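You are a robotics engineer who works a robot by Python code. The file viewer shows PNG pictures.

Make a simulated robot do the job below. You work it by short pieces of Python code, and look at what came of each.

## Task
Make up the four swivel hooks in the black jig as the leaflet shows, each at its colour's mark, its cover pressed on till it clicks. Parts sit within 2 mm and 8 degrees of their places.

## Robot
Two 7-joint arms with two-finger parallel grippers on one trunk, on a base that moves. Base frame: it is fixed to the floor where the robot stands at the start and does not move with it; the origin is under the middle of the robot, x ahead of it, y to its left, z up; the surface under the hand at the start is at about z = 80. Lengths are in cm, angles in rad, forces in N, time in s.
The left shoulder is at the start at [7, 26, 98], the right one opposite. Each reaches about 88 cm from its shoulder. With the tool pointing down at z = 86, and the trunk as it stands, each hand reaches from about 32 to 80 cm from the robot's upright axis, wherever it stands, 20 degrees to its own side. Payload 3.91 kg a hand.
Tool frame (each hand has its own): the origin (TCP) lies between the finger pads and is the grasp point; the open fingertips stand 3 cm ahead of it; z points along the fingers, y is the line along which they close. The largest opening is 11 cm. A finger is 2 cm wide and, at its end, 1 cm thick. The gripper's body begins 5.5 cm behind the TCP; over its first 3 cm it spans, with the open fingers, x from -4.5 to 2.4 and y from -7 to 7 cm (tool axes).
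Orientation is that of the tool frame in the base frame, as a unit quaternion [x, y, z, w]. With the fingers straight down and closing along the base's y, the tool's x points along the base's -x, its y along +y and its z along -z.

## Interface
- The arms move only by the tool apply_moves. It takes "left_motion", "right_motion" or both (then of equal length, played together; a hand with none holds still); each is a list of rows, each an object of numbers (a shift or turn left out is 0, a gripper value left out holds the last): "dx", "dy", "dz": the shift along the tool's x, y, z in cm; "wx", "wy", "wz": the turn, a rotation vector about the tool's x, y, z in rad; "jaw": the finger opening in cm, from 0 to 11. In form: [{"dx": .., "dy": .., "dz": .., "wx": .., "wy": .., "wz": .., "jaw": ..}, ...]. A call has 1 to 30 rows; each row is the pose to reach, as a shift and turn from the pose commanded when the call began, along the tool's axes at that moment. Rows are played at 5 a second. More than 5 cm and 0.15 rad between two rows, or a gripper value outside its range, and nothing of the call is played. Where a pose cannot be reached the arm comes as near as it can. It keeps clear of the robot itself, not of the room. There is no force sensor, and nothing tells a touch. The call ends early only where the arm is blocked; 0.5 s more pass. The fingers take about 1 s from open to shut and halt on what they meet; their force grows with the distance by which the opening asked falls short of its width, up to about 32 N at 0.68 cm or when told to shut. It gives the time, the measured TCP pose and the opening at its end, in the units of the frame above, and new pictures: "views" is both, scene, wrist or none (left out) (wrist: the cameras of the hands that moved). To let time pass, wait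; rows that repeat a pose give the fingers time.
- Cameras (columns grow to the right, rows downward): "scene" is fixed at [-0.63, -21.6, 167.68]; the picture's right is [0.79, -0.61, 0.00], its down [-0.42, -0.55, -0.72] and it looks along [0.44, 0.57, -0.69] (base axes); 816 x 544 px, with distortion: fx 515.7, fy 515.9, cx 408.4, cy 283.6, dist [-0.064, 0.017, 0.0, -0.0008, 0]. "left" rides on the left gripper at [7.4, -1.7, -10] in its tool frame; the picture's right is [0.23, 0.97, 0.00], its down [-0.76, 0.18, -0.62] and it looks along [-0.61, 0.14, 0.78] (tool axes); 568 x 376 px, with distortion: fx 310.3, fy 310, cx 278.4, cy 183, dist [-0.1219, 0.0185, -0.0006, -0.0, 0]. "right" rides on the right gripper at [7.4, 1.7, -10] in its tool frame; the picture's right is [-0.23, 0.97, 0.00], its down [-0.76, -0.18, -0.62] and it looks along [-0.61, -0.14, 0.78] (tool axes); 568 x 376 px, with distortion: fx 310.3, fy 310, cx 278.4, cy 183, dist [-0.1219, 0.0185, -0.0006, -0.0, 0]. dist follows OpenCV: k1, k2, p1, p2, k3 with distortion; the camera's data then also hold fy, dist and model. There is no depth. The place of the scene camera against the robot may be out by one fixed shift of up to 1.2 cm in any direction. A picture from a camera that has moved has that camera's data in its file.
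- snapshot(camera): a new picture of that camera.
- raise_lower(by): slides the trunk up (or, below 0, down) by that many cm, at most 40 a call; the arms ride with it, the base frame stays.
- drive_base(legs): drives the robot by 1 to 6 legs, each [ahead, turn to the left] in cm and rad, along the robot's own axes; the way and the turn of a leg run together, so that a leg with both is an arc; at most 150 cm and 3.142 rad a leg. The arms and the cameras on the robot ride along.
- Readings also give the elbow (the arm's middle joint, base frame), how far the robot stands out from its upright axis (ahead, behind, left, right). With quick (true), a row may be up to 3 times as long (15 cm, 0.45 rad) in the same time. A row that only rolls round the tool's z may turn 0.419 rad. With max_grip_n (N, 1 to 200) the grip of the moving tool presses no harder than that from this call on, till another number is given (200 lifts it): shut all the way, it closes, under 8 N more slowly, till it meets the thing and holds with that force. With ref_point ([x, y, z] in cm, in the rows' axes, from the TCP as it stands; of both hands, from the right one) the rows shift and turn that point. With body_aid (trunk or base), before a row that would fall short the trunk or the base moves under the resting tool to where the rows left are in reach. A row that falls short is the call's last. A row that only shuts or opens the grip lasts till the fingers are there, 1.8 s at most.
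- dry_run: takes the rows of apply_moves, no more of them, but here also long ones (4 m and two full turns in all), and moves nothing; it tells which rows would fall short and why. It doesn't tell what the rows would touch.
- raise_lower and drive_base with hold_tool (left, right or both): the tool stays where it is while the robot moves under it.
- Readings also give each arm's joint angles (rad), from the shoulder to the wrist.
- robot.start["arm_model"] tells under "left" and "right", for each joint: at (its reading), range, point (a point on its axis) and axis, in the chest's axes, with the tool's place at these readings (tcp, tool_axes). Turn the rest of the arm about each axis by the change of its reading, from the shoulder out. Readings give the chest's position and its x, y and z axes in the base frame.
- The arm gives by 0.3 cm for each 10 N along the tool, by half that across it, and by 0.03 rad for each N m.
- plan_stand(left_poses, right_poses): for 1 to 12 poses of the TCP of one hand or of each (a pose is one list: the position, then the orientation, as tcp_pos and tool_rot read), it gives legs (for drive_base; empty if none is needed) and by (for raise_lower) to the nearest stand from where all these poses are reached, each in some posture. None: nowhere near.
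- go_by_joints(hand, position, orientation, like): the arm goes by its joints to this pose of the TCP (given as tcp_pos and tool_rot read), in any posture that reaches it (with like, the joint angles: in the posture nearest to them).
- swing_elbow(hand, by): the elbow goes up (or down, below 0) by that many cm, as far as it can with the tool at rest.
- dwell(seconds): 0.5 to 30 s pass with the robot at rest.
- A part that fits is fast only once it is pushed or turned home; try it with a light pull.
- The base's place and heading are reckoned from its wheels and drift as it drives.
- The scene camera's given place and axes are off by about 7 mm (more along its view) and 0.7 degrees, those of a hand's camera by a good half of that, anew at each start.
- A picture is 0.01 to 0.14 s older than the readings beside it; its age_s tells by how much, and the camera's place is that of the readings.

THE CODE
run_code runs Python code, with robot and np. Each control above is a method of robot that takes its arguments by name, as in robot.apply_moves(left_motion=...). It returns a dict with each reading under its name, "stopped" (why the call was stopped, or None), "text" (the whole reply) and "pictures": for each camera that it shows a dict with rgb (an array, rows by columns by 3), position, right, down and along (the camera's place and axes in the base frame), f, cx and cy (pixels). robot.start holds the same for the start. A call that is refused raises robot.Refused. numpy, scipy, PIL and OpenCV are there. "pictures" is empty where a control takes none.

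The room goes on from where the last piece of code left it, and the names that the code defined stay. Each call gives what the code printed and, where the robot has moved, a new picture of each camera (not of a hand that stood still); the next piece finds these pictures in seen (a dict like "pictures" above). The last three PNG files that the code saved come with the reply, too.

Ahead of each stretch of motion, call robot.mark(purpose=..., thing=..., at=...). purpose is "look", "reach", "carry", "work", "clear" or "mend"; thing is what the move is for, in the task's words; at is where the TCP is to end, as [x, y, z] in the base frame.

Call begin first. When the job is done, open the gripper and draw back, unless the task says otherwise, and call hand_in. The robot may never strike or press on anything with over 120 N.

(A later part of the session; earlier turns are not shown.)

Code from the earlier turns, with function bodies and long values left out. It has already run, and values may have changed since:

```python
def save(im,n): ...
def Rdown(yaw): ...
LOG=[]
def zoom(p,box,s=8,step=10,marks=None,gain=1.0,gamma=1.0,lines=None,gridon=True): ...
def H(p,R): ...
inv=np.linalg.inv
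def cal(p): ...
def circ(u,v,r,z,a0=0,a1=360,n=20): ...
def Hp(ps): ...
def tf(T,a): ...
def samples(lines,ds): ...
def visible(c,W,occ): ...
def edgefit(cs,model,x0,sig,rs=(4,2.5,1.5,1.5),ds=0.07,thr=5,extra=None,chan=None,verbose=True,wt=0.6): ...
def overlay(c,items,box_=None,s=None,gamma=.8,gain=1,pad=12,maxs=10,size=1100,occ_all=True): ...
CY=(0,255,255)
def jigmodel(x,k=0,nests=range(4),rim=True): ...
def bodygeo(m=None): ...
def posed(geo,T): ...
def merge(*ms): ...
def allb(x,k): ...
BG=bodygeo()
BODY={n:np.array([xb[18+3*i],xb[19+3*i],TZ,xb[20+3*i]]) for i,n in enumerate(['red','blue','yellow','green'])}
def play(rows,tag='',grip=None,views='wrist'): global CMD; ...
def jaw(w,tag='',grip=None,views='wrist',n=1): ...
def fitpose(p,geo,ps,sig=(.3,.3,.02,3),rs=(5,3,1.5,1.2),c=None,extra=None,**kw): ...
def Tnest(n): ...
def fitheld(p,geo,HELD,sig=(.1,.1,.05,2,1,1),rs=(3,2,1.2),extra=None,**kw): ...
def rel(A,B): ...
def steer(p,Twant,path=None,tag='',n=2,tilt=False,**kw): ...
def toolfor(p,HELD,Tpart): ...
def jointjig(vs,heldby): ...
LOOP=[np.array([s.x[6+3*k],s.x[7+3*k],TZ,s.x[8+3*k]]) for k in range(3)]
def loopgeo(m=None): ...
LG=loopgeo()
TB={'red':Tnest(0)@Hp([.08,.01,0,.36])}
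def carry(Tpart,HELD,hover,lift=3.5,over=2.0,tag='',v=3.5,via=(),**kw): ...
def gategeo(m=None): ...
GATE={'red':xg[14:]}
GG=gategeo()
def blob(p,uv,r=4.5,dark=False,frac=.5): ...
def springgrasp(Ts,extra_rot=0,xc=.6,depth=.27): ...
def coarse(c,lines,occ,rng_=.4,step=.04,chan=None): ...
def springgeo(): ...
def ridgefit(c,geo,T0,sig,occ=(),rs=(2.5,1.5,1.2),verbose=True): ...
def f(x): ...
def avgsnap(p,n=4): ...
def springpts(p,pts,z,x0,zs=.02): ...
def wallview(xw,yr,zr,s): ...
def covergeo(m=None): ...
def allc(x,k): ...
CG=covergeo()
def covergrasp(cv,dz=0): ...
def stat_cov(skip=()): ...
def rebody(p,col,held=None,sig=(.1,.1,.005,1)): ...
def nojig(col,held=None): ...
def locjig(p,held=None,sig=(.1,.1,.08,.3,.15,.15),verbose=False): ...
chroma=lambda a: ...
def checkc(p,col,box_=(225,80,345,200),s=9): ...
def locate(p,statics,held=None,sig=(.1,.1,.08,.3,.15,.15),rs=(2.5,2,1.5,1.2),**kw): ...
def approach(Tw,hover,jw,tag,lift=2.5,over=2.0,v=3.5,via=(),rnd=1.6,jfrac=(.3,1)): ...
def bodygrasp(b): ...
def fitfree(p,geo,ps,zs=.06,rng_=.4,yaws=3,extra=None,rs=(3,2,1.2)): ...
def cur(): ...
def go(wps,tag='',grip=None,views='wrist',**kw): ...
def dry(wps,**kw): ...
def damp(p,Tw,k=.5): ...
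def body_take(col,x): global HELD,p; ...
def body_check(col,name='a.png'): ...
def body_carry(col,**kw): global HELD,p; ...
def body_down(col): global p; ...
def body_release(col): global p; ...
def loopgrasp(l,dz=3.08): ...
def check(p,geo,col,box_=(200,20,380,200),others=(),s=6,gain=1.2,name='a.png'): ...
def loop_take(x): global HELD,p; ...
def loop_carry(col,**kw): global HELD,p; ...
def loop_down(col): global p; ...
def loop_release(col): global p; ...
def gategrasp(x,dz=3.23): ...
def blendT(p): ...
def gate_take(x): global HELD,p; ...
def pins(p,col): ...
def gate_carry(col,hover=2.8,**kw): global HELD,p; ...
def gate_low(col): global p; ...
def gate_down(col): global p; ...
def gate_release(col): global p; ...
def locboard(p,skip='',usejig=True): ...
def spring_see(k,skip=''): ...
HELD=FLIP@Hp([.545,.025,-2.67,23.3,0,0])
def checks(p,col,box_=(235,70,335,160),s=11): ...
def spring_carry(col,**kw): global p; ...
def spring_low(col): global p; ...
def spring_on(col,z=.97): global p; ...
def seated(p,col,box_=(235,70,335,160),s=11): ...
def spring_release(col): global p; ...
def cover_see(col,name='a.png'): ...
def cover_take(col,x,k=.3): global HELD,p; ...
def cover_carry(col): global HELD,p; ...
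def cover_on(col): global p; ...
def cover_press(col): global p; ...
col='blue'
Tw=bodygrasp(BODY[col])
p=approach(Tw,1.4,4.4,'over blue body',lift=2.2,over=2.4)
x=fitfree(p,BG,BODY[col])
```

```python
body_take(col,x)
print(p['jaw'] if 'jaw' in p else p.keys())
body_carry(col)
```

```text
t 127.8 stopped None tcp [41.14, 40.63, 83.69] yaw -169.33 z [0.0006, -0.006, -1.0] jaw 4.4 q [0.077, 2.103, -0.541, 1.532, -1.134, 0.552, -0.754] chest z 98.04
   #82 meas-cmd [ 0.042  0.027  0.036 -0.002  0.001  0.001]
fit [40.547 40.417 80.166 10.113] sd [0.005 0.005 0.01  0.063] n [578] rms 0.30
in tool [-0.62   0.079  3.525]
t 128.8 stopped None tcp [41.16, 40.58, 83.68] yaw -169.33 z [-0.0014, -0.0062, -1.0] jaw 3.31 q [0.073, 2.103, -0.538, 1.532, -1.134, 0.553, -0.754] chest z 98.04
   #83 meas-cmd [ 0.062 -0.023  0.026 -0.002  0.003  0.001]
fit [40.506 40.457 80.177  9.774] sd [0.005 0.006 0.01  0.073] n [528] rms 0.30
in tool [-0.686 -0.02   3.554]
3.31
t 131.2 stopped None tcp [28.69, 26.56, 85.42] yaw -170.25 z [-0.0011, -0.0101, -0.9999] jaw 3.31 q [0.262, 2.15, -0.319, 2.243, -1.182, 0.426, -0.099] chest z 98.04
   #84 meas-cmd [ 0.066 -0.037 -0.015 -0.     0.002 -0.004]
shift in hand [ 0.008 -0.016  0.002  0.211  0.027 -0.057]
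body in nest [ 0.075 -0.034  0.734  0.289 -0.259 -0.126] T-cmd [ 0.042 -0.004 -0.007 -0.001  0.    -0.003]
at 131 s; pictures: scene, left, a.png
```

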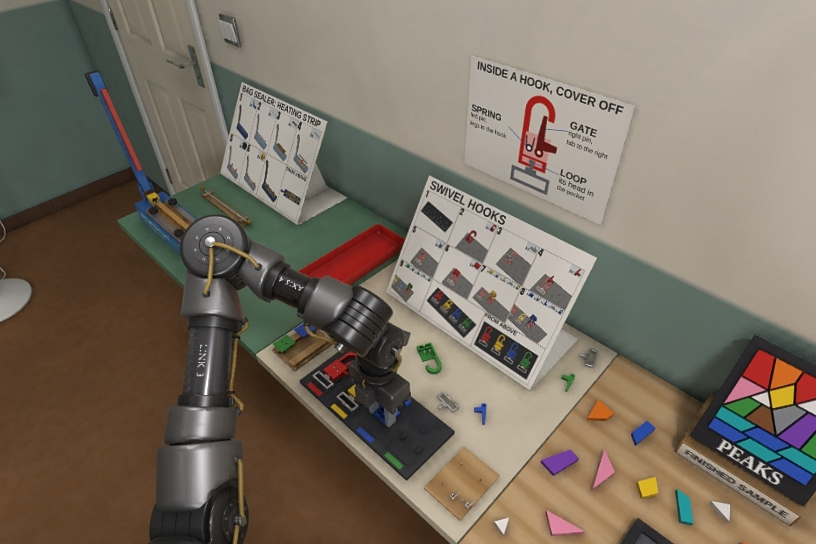

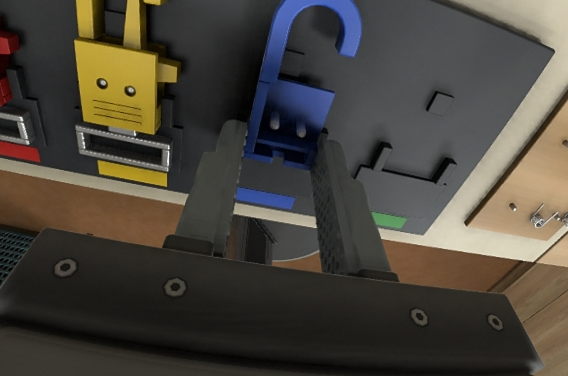

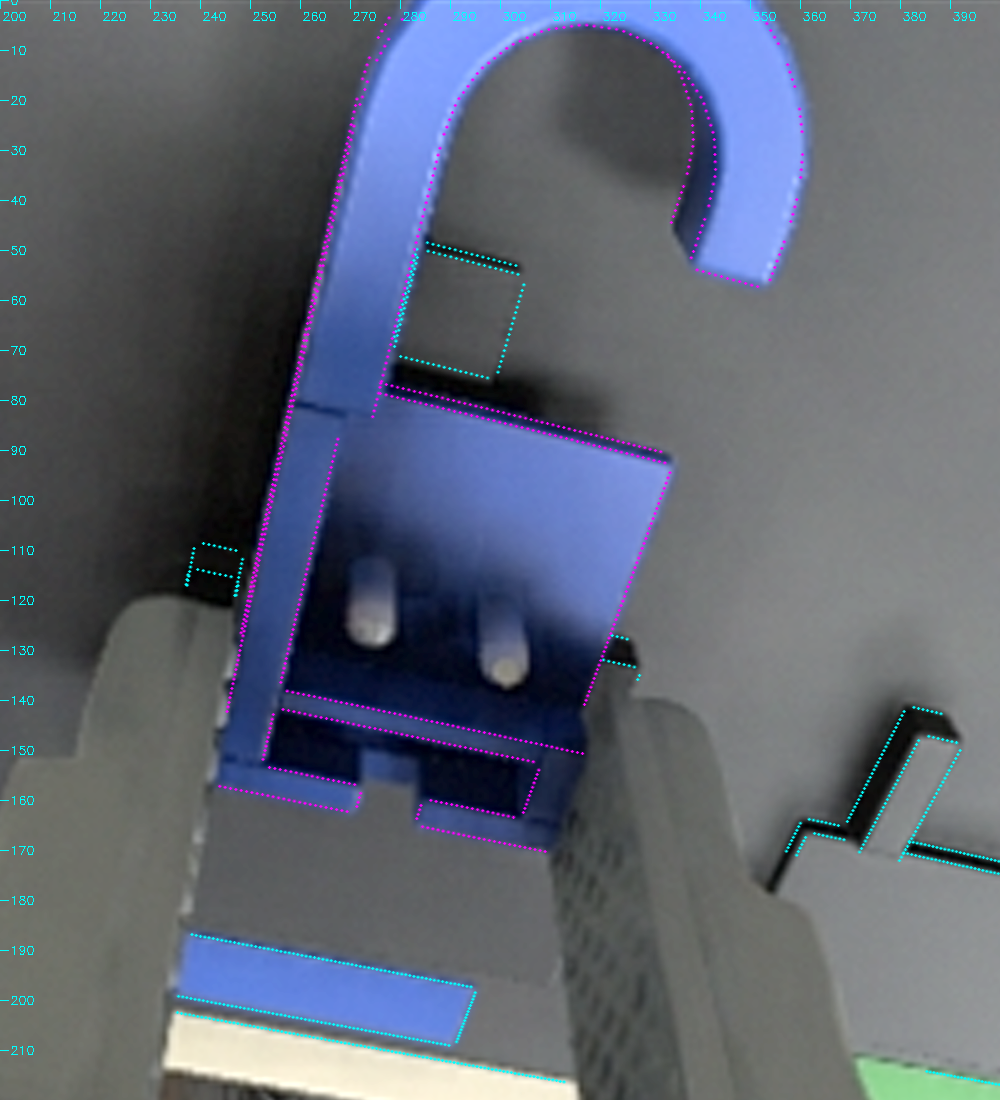

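```python
body_down(col)
```

```text
t 132.4 stopped None tcp [28.71, 26.78, 84.79] yaw -170.24 z [-0.0013, -0.0081, -1.0] jaw 3.31 q [0.26, 2.138, -0.333, 2.246, -1.178, 0.405, -0.099] chest z 98.04
   #85 meas-cmd [0.089 0.151 0.109 0.002 0.002 0.001]
body in nest [ 0.101  0.052  0.06   0.245 -0.13  -0.11 ] T-cmd [0.061 0.046 0.073 0.001 0.001 0.002]
at 132 s; pictures: scene, left, a.png
```

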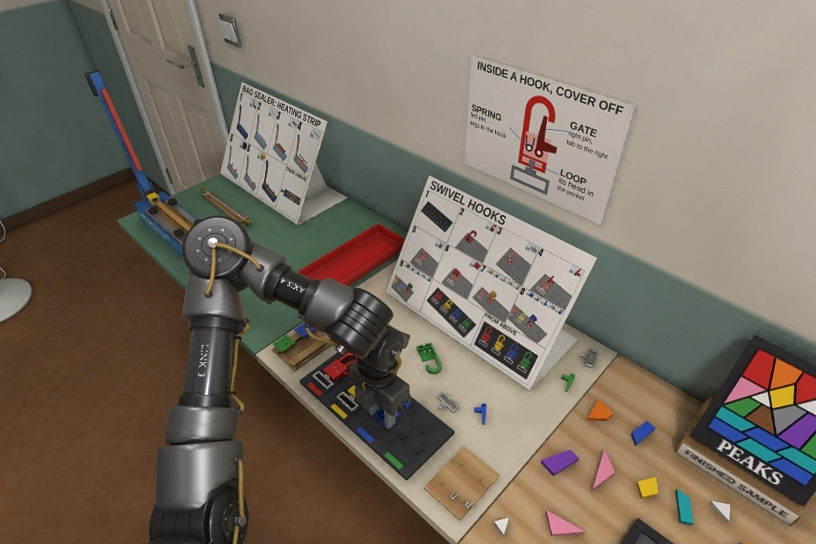

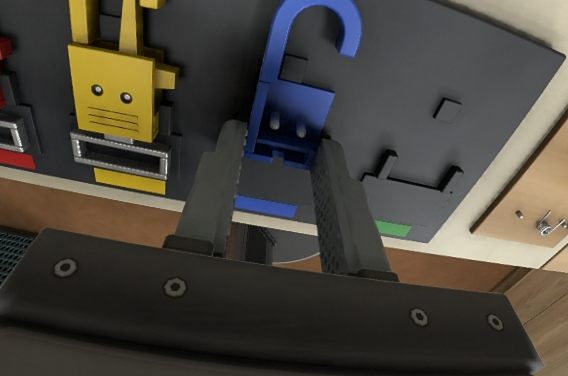

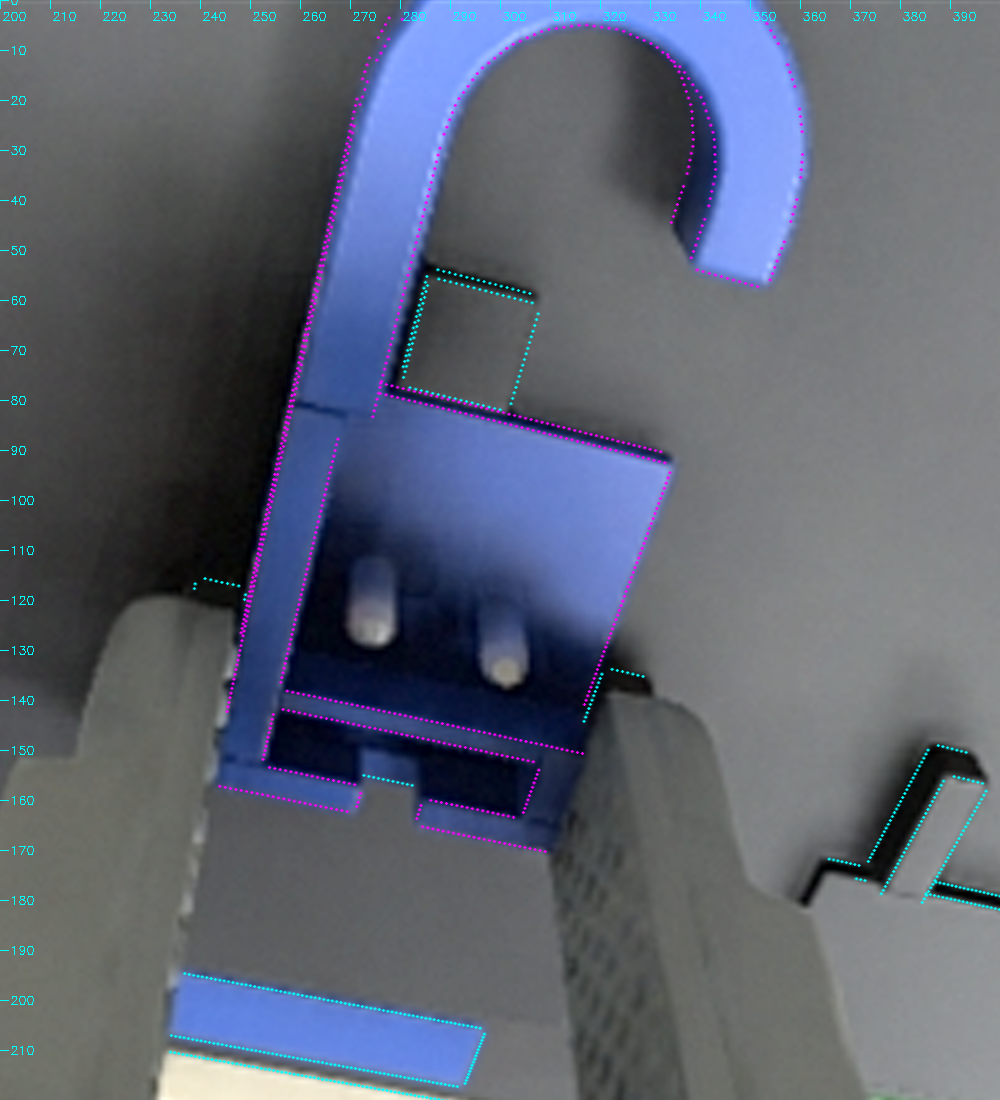

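```python
body_release(col)
l=LOOP[0]; Tw=loopgrasp(l); print(l,Tw[:3,3])
p0_,R0_=cur()
mid=(p0_+Tw[:3,3])/2; mid[2]=88.3
dry([(p0_+[0,0,3.2],R0_),(mid,Rdown(-85)),(Tw[:3,3]+[0,0,4.5],Tw[:3,:3]),(Tw[:3,3],Tw[:3,:3])])
```

```text
t 133.2 stopped None tcp [28.74, 26.79, 84.77] yaw -170.25 z [-0.0011, -0.0101, -0.9999] jaw 4.36 q [0.26, 2.136, -0.333, 2.246, -1.178, 0.405, -0.101] chest z 98.04
   #86 meas-cmd [0.119 0.161 0.089 0.    0.002 0.001]
body in nest [0.096 0.038 0.002 0.261 0.    0.   ]
[ 41.638  22.29   80.15  180.966] [41.638 22.29  83.23 ]
25 every row is in reach
at 133 s; pictures: scene, left
```

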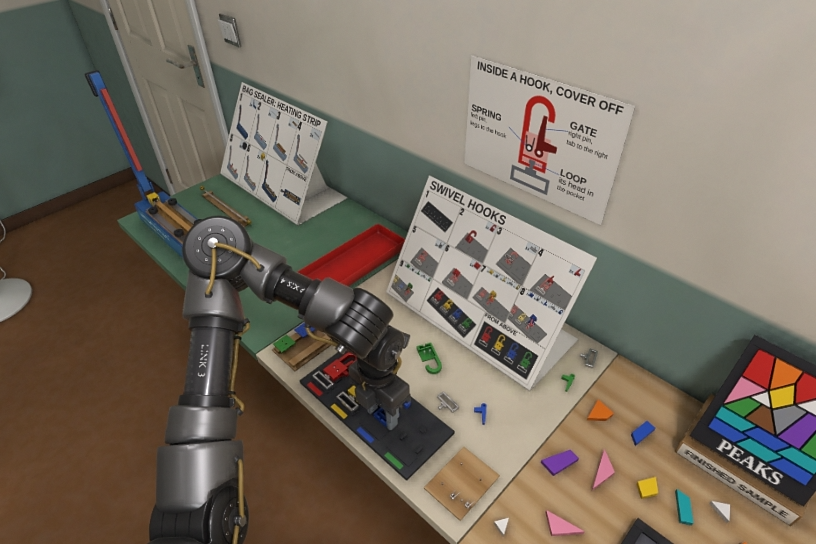

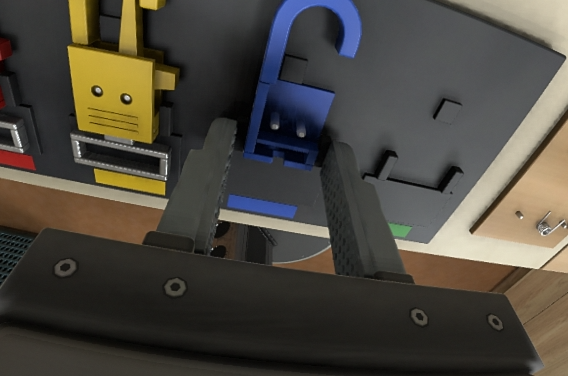

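```python
robot.mark(purpose='reach',thing='loop',at=Tw[:3,3].tolist())
p=approach(Tw,1.5,5.8,'over loop',lift=3.2,over=3.0,via=[(mid,Rdown(-85))],jfrac=(.15,1))
x=fitfree(p,LG,l); print(x)
save(overlay(cal(p),[(*posed(LG,Hp(x)),CY)],pad=40),'a.png')
```

```text
t 138.8 stopped None tcp [41.56, 22.27, 84.76] yaw 1.03 z [-0.0019, -0.006, -1.0] jaw 5.85 q [-0.339, 2.133, 0.119, 1.726, -1.21, 0.482, 2.679] chest z 98.07
   #87 meas-cmd [-0.008 -0.02   0.09  -0.002  0.004 -0.003]
fit [ 41.604  22.278  80.214 180.959] sd [0.014 0.006 0.026 0.15 ] n [276] rms 0.31
[ 41.604  22.278  80.214 180.959]
at 139 s; pictures: scene, left, a.png
```

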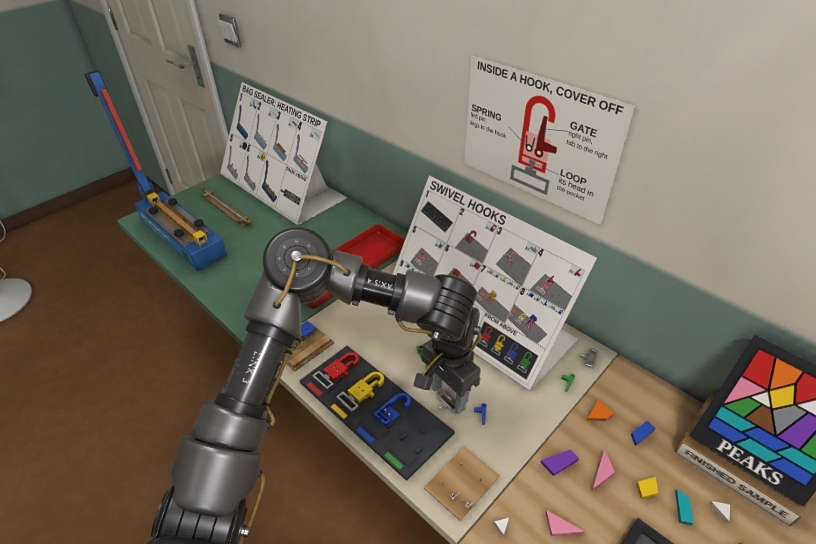

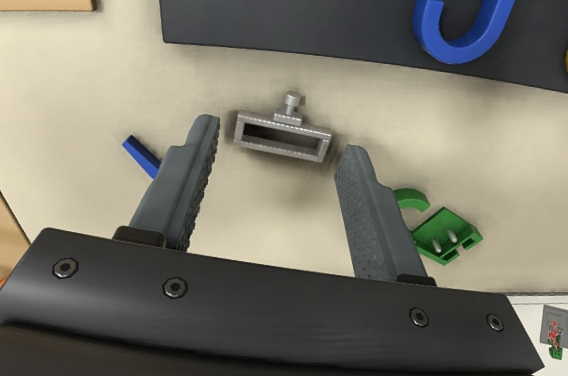

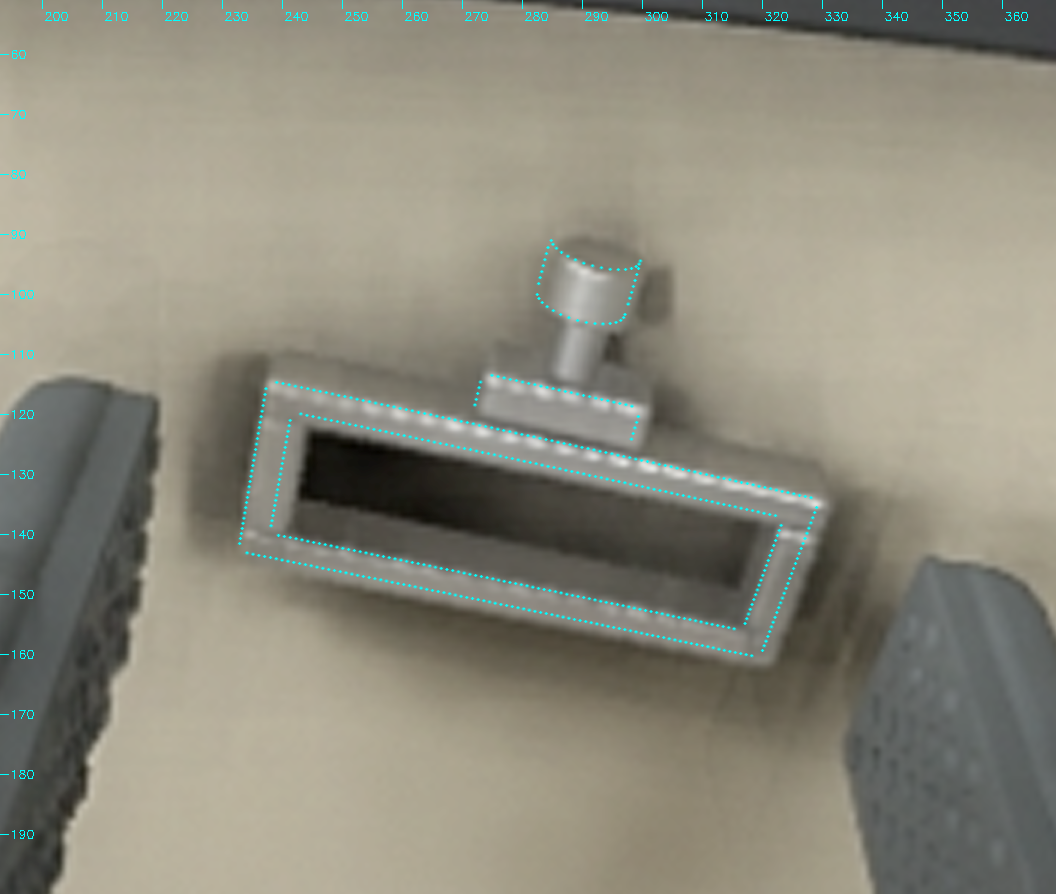

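```python
loop_take(x); print(p['jaw'])
p0_,R0_=cur(); Tl=TB[col]@H([-1.50,0,.27],np.eye(3)); Tt=Tl@inv(HELD)
mid=(p0_+Tt[:3,3])/2; mid[2]=88.0
loop_carry(col,via=[(mid,Rdown(-85))])
```

```text
t 140.0 stopped None tcp [41.69, 22.31, 83.27] yaw 1.37 z [-0.0019, -0.006, -1.0] jaw 5.85 q [-0.365, 2.115, 0.12, 1.73, -1.189, 0.457, 2.69] chest z 98.07
   #88 meas-cmd [ 0.072  0.008  0.066 -0.002  0.004  0.004]
fit [ 41.537  22.255  80.405 180.764] sd [0.013 0.006 0.021 0.131] n [357] rms 0.34
in tool [ 0.148 -0.034  2.866]
t 141.5 stopped None tcp [41.72, 22.3, 83.28] yaw 0.92 z [0.0, 0.0, -1.0] jaw 4.76 q [-0.367, 2.119, 0.12, 1.731, -1.189, 0.454, 2.686] chest z 98.07
   #89 meas-cmd [ 0.102 -0.002  0.076  0.004  0.002 -0.004]
fit [ 41.565  22.243  80.424 180.72 ] sd [0.016 0.007 0.026 0.121] n [339] rms 0.25
in tool [ 0.155 -0.054  2.856]
4.76
t 146.8 stopped None tcp [26.3, 26.3, 85.19] yaw -170.60 z [0.0025, -0.0058, -1.0] jaw 4.76 q [0.295, 2.18, -0.342, 2.342, -1.145, 0.41, -0.03] chest z 98.04
   #90 meas-cmd [-0.013  0.099 -0.021 -0.002 -0.    -0.003]
shift in hand [ 0.017 -0.045 -0.022  0.543 -0.015 -0.341]
held in body [-1.558 -0.032  1.192  0.507 -0.187 -0.482] T-cmd [-0.015  0.008  0.004  0.001 -0.001 -0.005]
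at 147 s; pictures: scene, left, a.png
```

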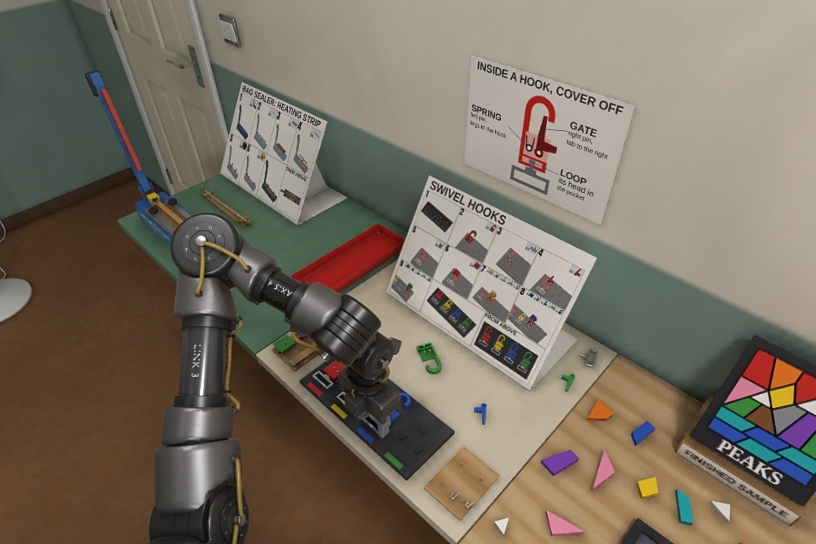

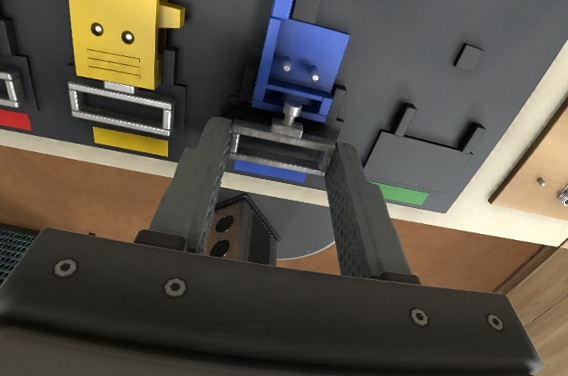

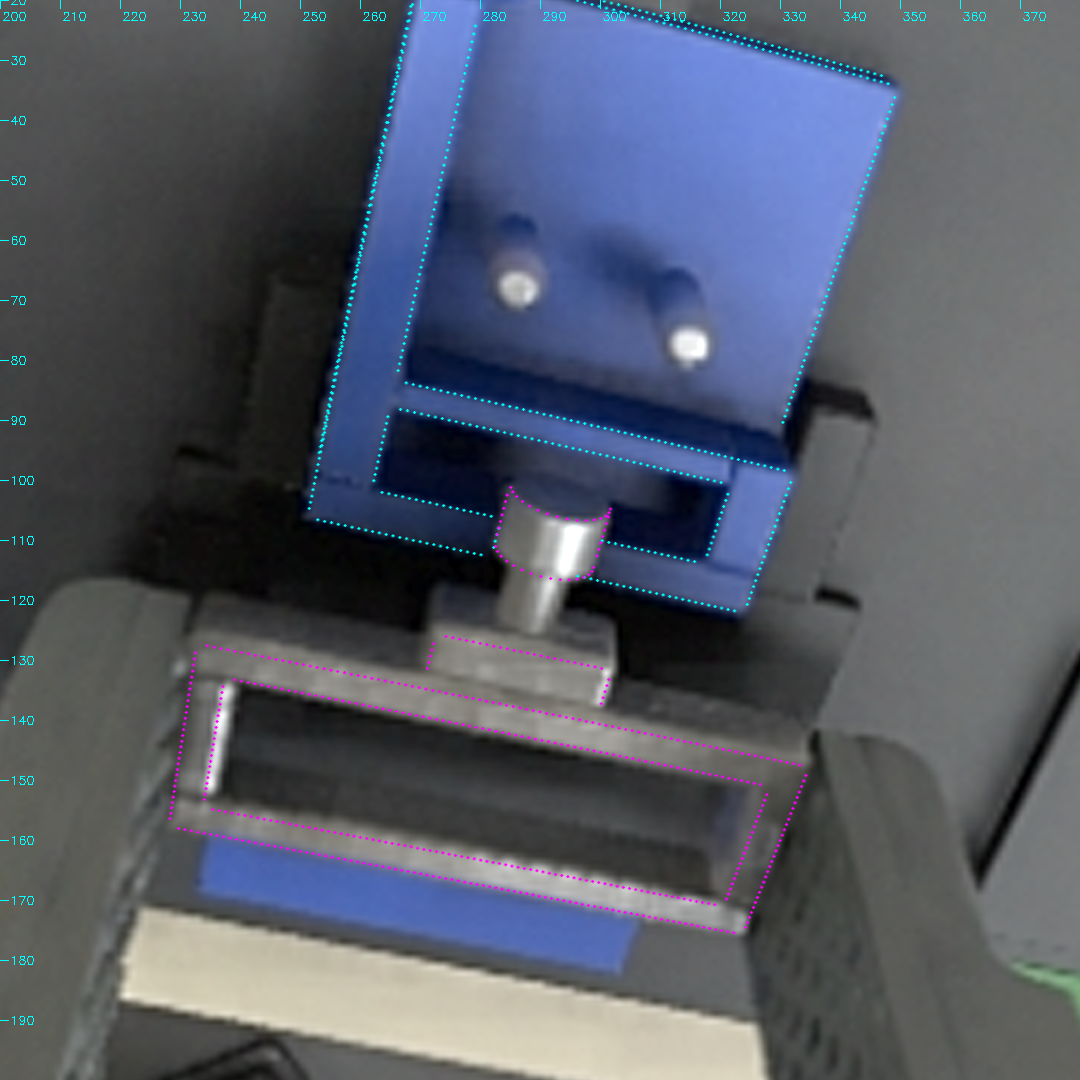

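```python
print(HELD[:3,3])
ids=[i for i,q in enumerate(LOG) if 'loop' in q.get('tag','')]
for i in ids: print(i,LOG[i]['tag'],LOG[i]['jaw'],LOG[i]['tcp'])
ov=[i for i in ids if 'over body' in LOG[i]['tag']]
save(np.vstack([zoom(LOG[i],(215,85,350,185),7,gain=1.2) for i in ov]),'a.png')
for i in ov:
    for z in (2.88,3.0,3.1):
        Hh=HELD.copy(); Hh[:3,3]+=[-(z-2.88)*.56,0,z-HELD[2,3]]
        H2=fitheld(LOG[i],LG,Hh,sig=(.15,.1,.002,1,.2,.2),verbose=True); print(i,z,H2[:3,3])
```

```text
[ 0.173 -0.009  2.878]
12 above loop 5.86 [48.26 24.5  85.12]
13 at loop 5.86 [48.44 24.17 83.38]
14 grip loop 4.78 [48.39 24.26 83.31]
15 loop over red 4.78 [24.33 41.26 85.92]
16 loop low 4.78 [24.33 41.42 85.28]
17 loop in 4.78 [24.25 41.45 84.57]
18 loop released 5.56 [24.25 41.39 84.49]
53 above loop 5.83 [50.57  9.88 84.71]
54 at loop 5.83 [50.57 10.1  83.14]
55 grip loop 4.77 [50.55 10.24 83.2 ]
56 loop over body 4.77 [25.36 33.99 85.64]
57 loop in 4.77 [25.44 34.02 84.57]
58 loop released 5.45 [25.46 34.04 84.55]
87 over loop 5.85 [41.56 22.27 84.76]
88 at loop 5.85 [41.69 22.31 83.27]
89 grip loop 4.76 [41.72 22.3  83.28]
90 loop over body 4.76 [26.3  26.3  85.19]
fit [-0.078 -0.005  0.     0.243  0.084 -0.13 ] sd [0.004 0.006 0.002 0.151 0.176 0.172] n [342] rms 0.30
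56 2.88 [ 0.094 -0.004  2.88 ]
fit [-0.08  -0.057 -0.     0.768  0.013 -0.071] sd [0.004 0.006 0.002 0.158 0.18  0.171] n [348] rms 0.30
56 3.0 [0.026 0.049 3.001]
fit [-0.084 -0.069  0.     0.663 -0.022 -0.006] sd [0.004 0.005 0.002 0.156 0.18  0.173] n [349] rms 0.30
56 3.1 [-0.034  0.061  3.1  ]
fit [ 0.002 -0.    -0.     0.019 -0.031 -0.288] sd [0.004 0.006 0.002 0.155 0.178 0.168] n [339] rms 0.30
90 2.88 [ 0.175 -0.009  2.88 ]
fit [-0.009 -0.021  0.     0.005 -0.071 -0.091] sd [0.004 0.006 0.002 0.161 0.182 0.168] n [338] rms 0.30
90 3.0 [0.097 0.012 3.   ]
fit [-0.018 -0.023  0.    -0.157 -0.015  0.002] sd [0.004 0.007 0.002 0.17  0.187 0.174] n [332] rms 0.32
90 3.1 [0.032 0.013 3.1  ]
at 147 s; pictures: a.png
```

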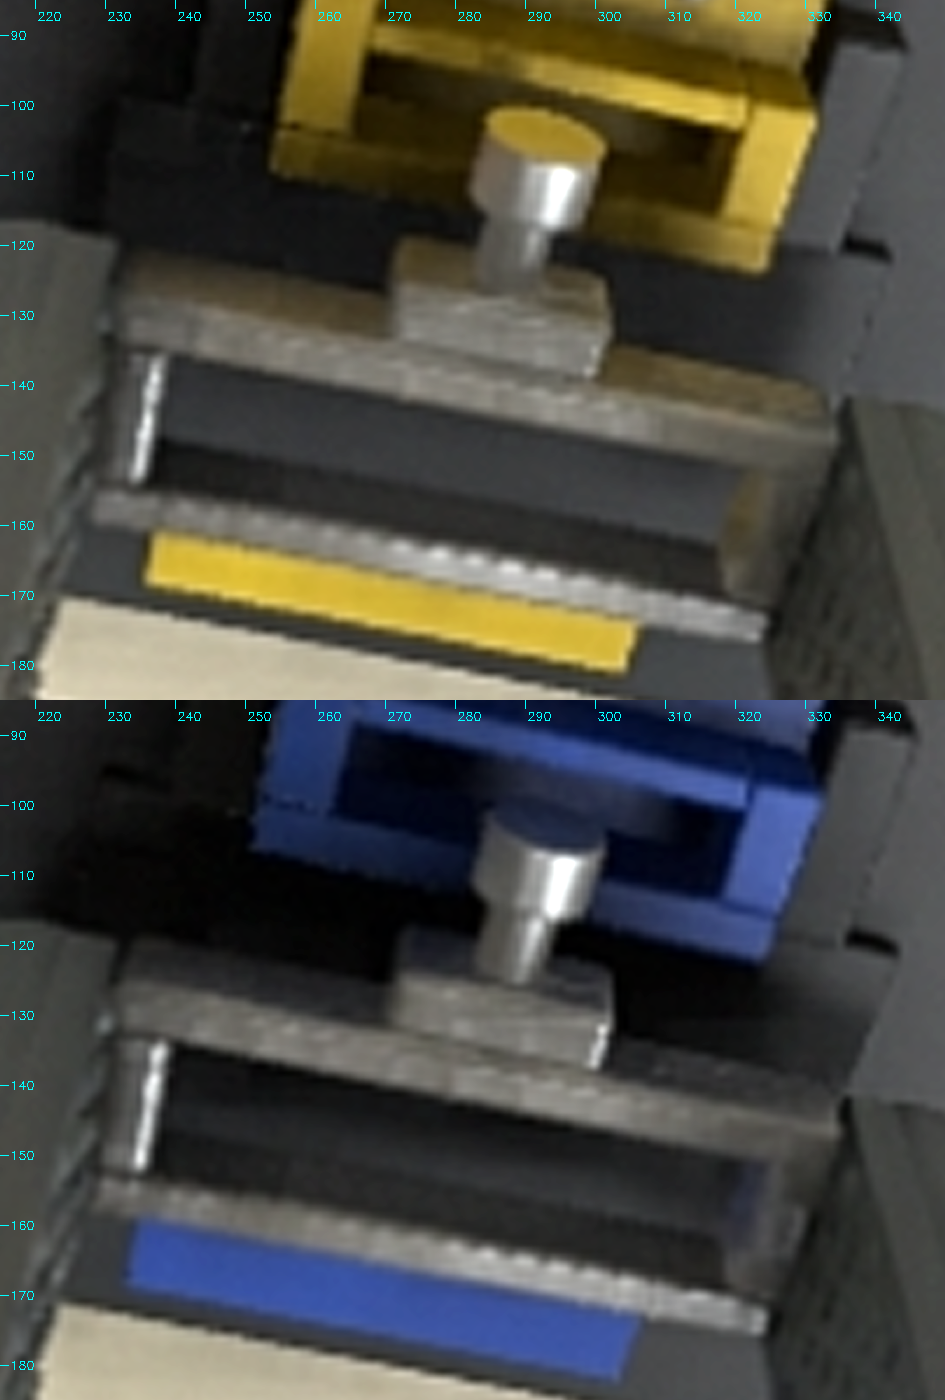

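```python
Hh=HELD.copy(); z=3.09; Hh[:3,3]+=[-(z-2.88)*.62,0,z-HELD[2,3]]
HELD=fitheld(p,LG,Hh,sig=(.15,.1,.002,1,.2,.2),verbose=True); print(HELD[:3,3])
check(p,LG,col)
loop_down(col)
```

```text
fit [-0.005 -0.024  0.    -0.131 -0.034 -0.006] sd [0.004 0.007 0.002 0.169 0.187 0.173] n [333] rms 0.32
[0.038 0.015 3.09 ]
held in body [-1.692 -0.057  0.98   0.376 -0.22  -0.488] T-cmd [-0.015  0.008  0.004  0.001 -0.001 -0.005]
t 147.8 stopped None tcp [26.51, 26.44, 84.55] yaw -170.60 z [0.0005, -0.006, -1.0] jaw 4.76 q [0.29, 2.166, -0.356, 2.334, -1.143, 0.391, -0.038] chest z 98.04
   #91 meas-cmd [ 0.041  0.144  0.05  -0.002  0.002  0.004]
shift in hand [ 0.016 -0.028  0.04   0.599 -0.694  0.469]
held in body [-1.431  0.052  0.354  0.471 -0.236 -0.482] T-cmd [ 0.069  0.065  0.088  0.001 -0.001  0.004]
at 148 s; pictures: scene, left, a.png
```

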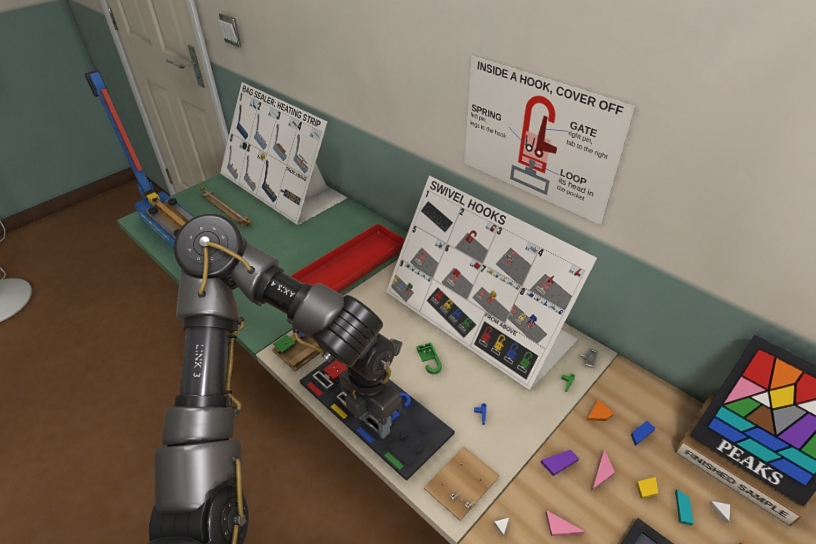

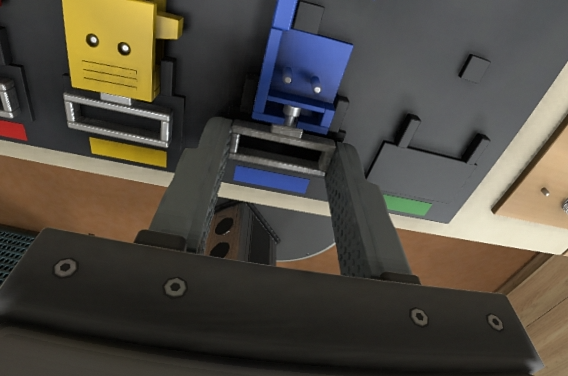

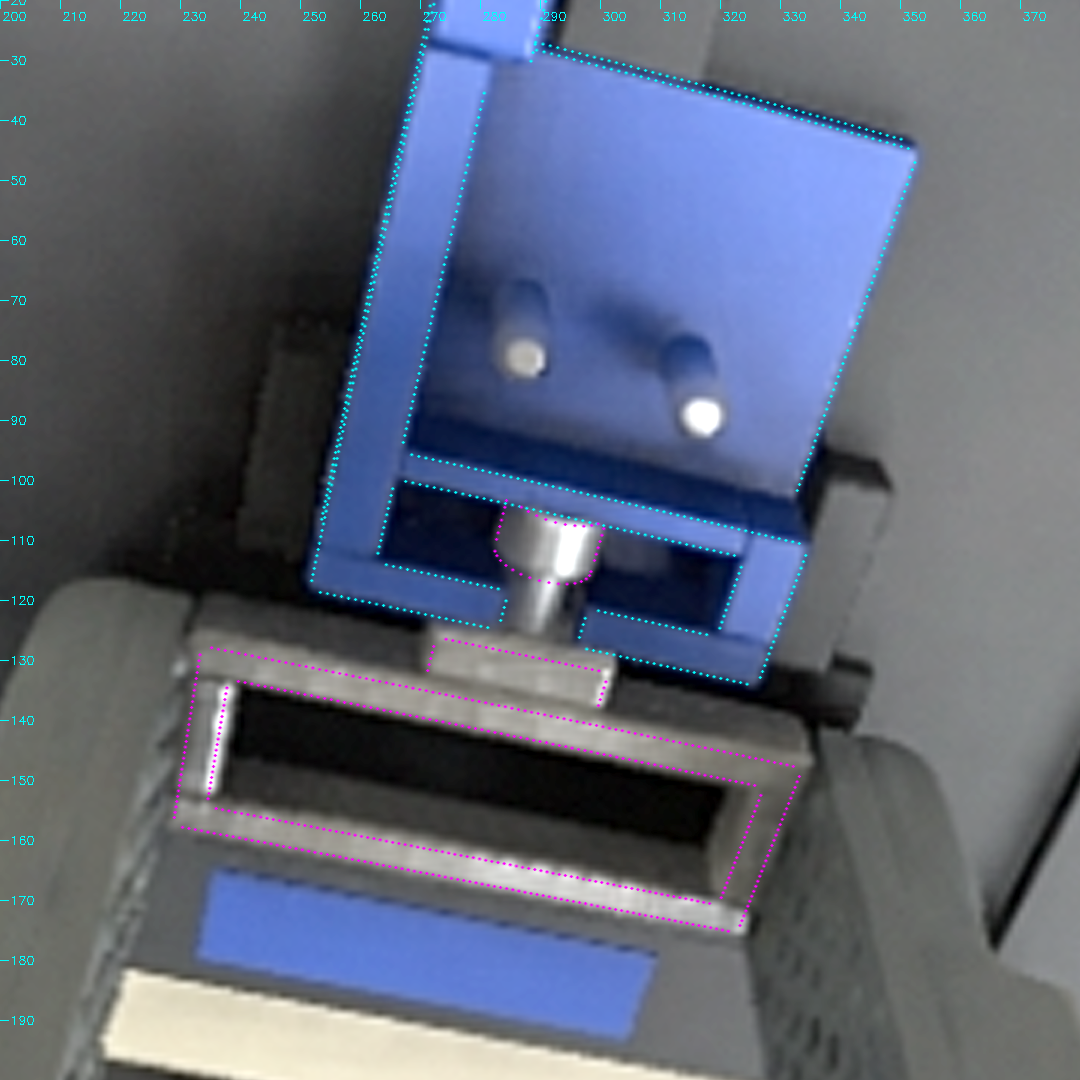

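```python
loop_release(col)
save(np.vstack([zoom(LOG[i],(215,65,350,185),6,gain=1.2) for i in (58,len(LOG)-1)]),'a.png')
g=GATE['blue']; Tw=gategrasp(g); print(g,Tw[:3,3])
p0_,R0_=cur()
dry([(p0_+[0,0,3.2],R0_),(Tw[:3,3]+[0,0,4.5],Tw[:3,:3]),(Tw[:3,3],Tw[:3,:3])])
```

```text
t 148.4 stopped None tcp [26.64, 26.42, 84.5] yaw -171.05 z [0.0003, -0.004, -1.0] jaw 5.45 q [0.288, 2.164, -0.356, 2.334, -1.143, 0.389, -0.045] chest z 98.04
   #92 meas-cmd [ 0.171  0.124 -0.     0.     0.002 -0.004]
body in nest [0.096 0.053 0.002 0.038 0.    0.   ]
loop in body [-1.45   0.     0.271  0.616  0.     0.   ]
[  46.641   17.119   80.15  -134.151] [44.587 17.803 83.38 ]
10 every row is in reach
at 148 s; pictures: scene, left, a.png
```

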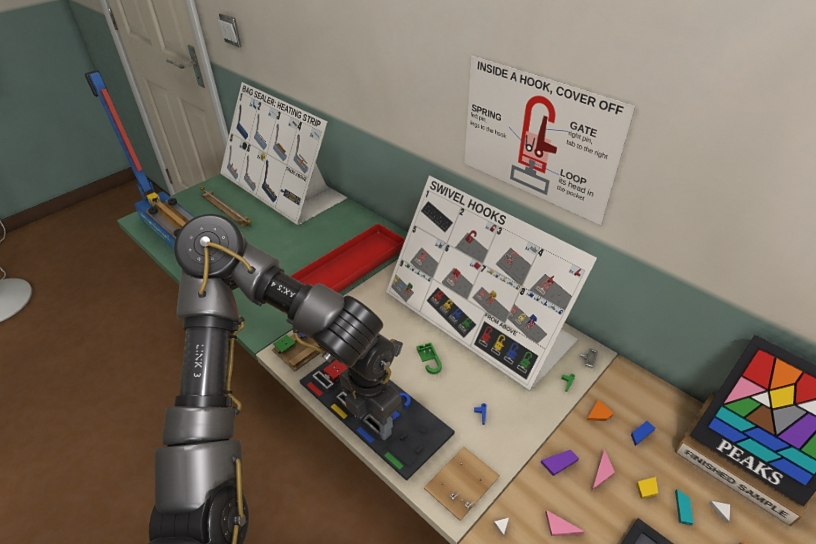

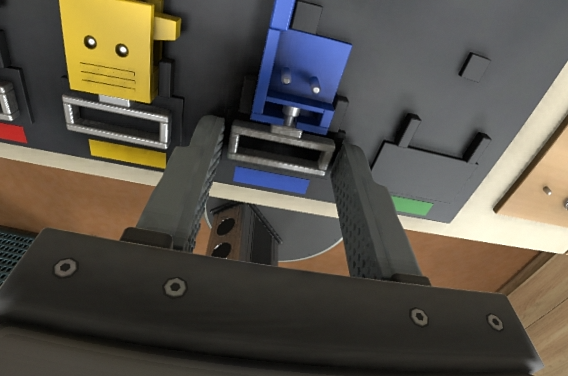

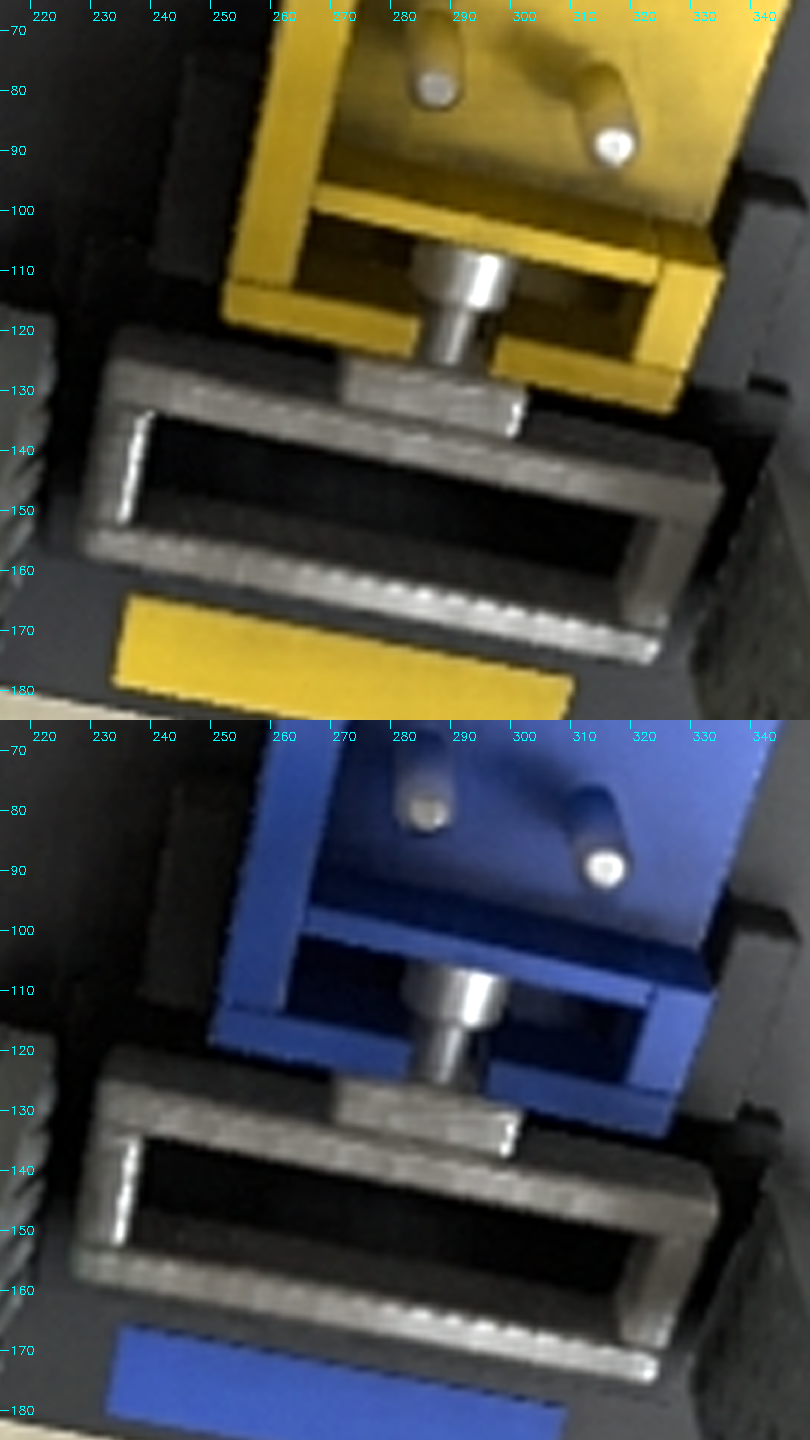

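```python
robot.mark(purpose='reach',thing='blue gate',at=Tw[:3,3].tolist())
p=approach(Tw,1.3,2.0,'over blue gate',lift=3,over=2.5)
x=fitfree(p,GG,GATE[col]); print(x)
save(overlay(cal(p),[(*posed(GG,Hp(x)),CY)],pad=40),'a.png')
```

```text
t 150.9 stopped None tcp [44.47, 17.9, 84.65] yaw 136.10 z [-0.0004, -0.0063, -1.0] jaw 1.98 q [-0.496, 2.344, 0.017, 1.634, -0.895, 0.625, -1.124] chest z 98.04
   #93 meas-cmd [-0.047  0.097  0.03  -0.002  0.002  0.   ]
fit [  46.524   17.171   80.09  -133.6  ] sd [0.014 0.009 0.036 0.126] n [241] rms 0.23
[  46.524   17.171   80.09  -133.6  ]
at 151 s; pictures: scene, left, a.png
```

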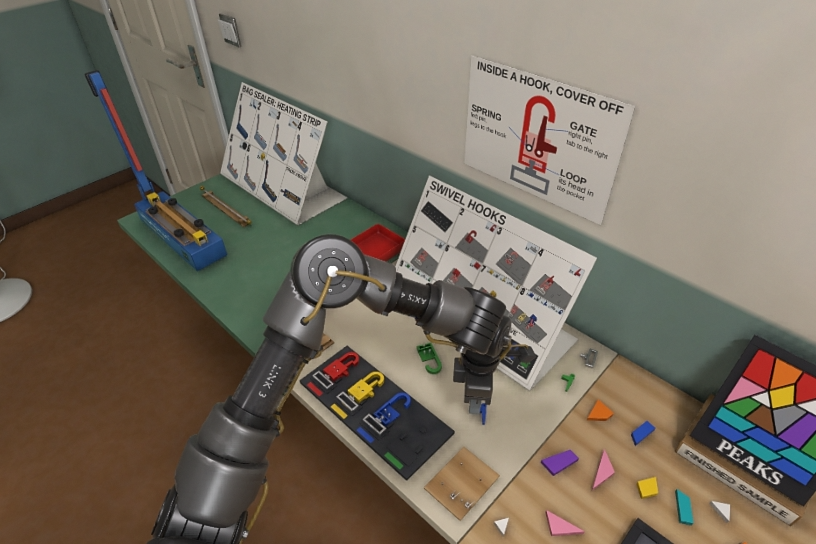

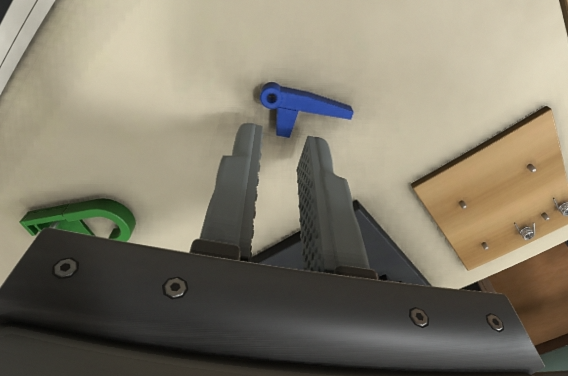

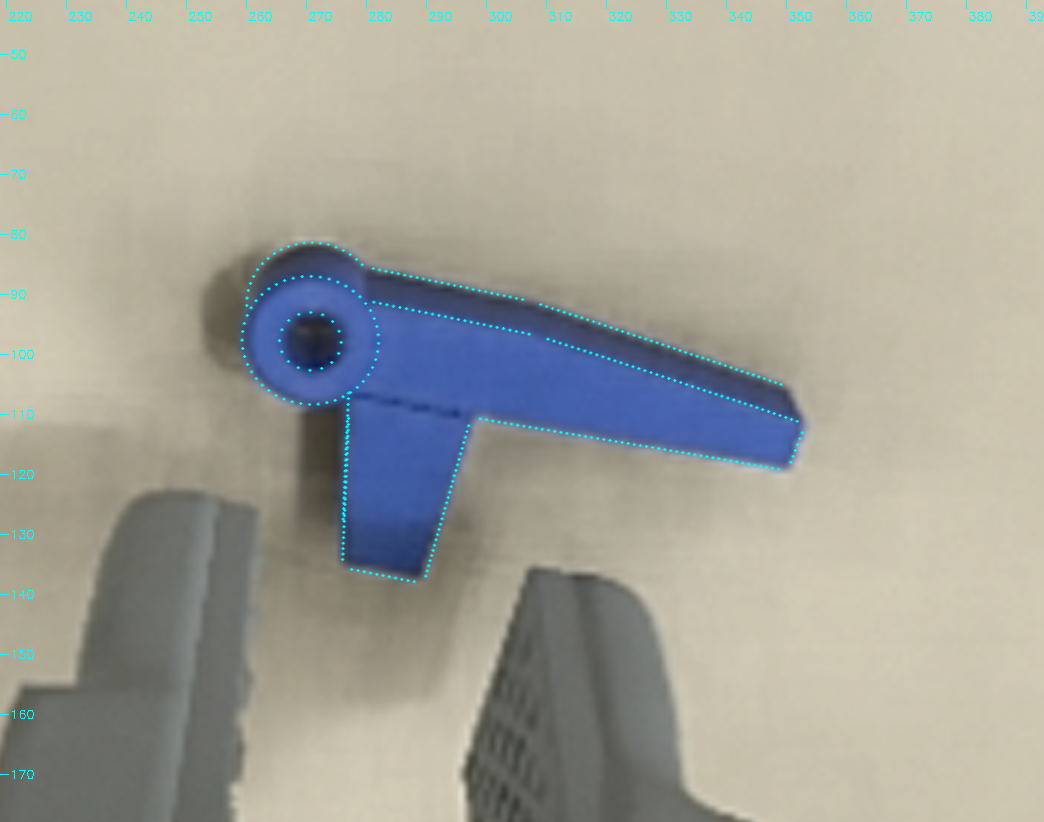

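```python
gate_take(x); print(p['jaw'])
assert .6<p['jaw']<1.1
gate_carry(col)
```

```text
fit [  46.524   17.171   80.108 -133.602] sd [0.013 0.008 0.033 0.126] n [241] rms 0.23
t 151.9 stopped None tcp [44.65, 17.75, 83.22] yaw 136.10 z [-0.0004, -0.0063, -1.0] jaw 1.98 q [-0.522, 2.33, 0.026, 1.642, -0.878, 0.595, -1.11] chest z 98.04
   #94 meas-cmd [ 0.136  0.009 -0.071 -0.002  0.002 -0.005]
fit [  46.655   17.163   80.122 -133.623] sd [0.014 0.009 0.032 0.126] n [240] rms 0.24
in tool [ 1.839 -0.983  3.174]
t 153.1 stopped None tcp [44.62, 17.78, 83.23] yaw 136.31 z [-0.0019, -0.01, -0.9999] jaw 0.84 q [-0.52, 2.328, 0.026, 1.642, -0.878, 0.595, -1.107] chest z 98.05
   #95 meas-cmd [ 0.106  0.039 -0.061 -0.006  0.004 -0.001]
fit [  46.615   17.136   80.113 -133.017] sd [0.014 0.008 0.031 0.127] n [220] rms 0.25
in tool [ 1.87  -0.939  3.186]
0.84
t 157.8 stopped None tcp [31.15, 24.39, 87.2] yaw -81.65 z [0.0109, 0.0065, -0.9999] jaw 0.84 q [0.105, 2.199, -0.18, 2.159, -1.155, 0.469, 1.456] chest z 98.04
   #96 meas-cmd [-0.022 -0.092 -0.118  0.004 -0.001 -0.001]
shift in hand [-0.015 -0.003 -0.001 -0.098  0.128  0.057]
body in nest [0.083 0.023 0.002 0.166 0.    0.   ]
pin offsets [array([-0.002, -0.022]), array([-0.034, -0.032])]
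held in body [ 1.91  -0.663  2.943 -0.098  0.162 -0.146] T-cmd [-0.003 -0.07  -0.044  0.005 -0.001 -0.   ]
at 158 s; pictures: scene, left, a.png
```

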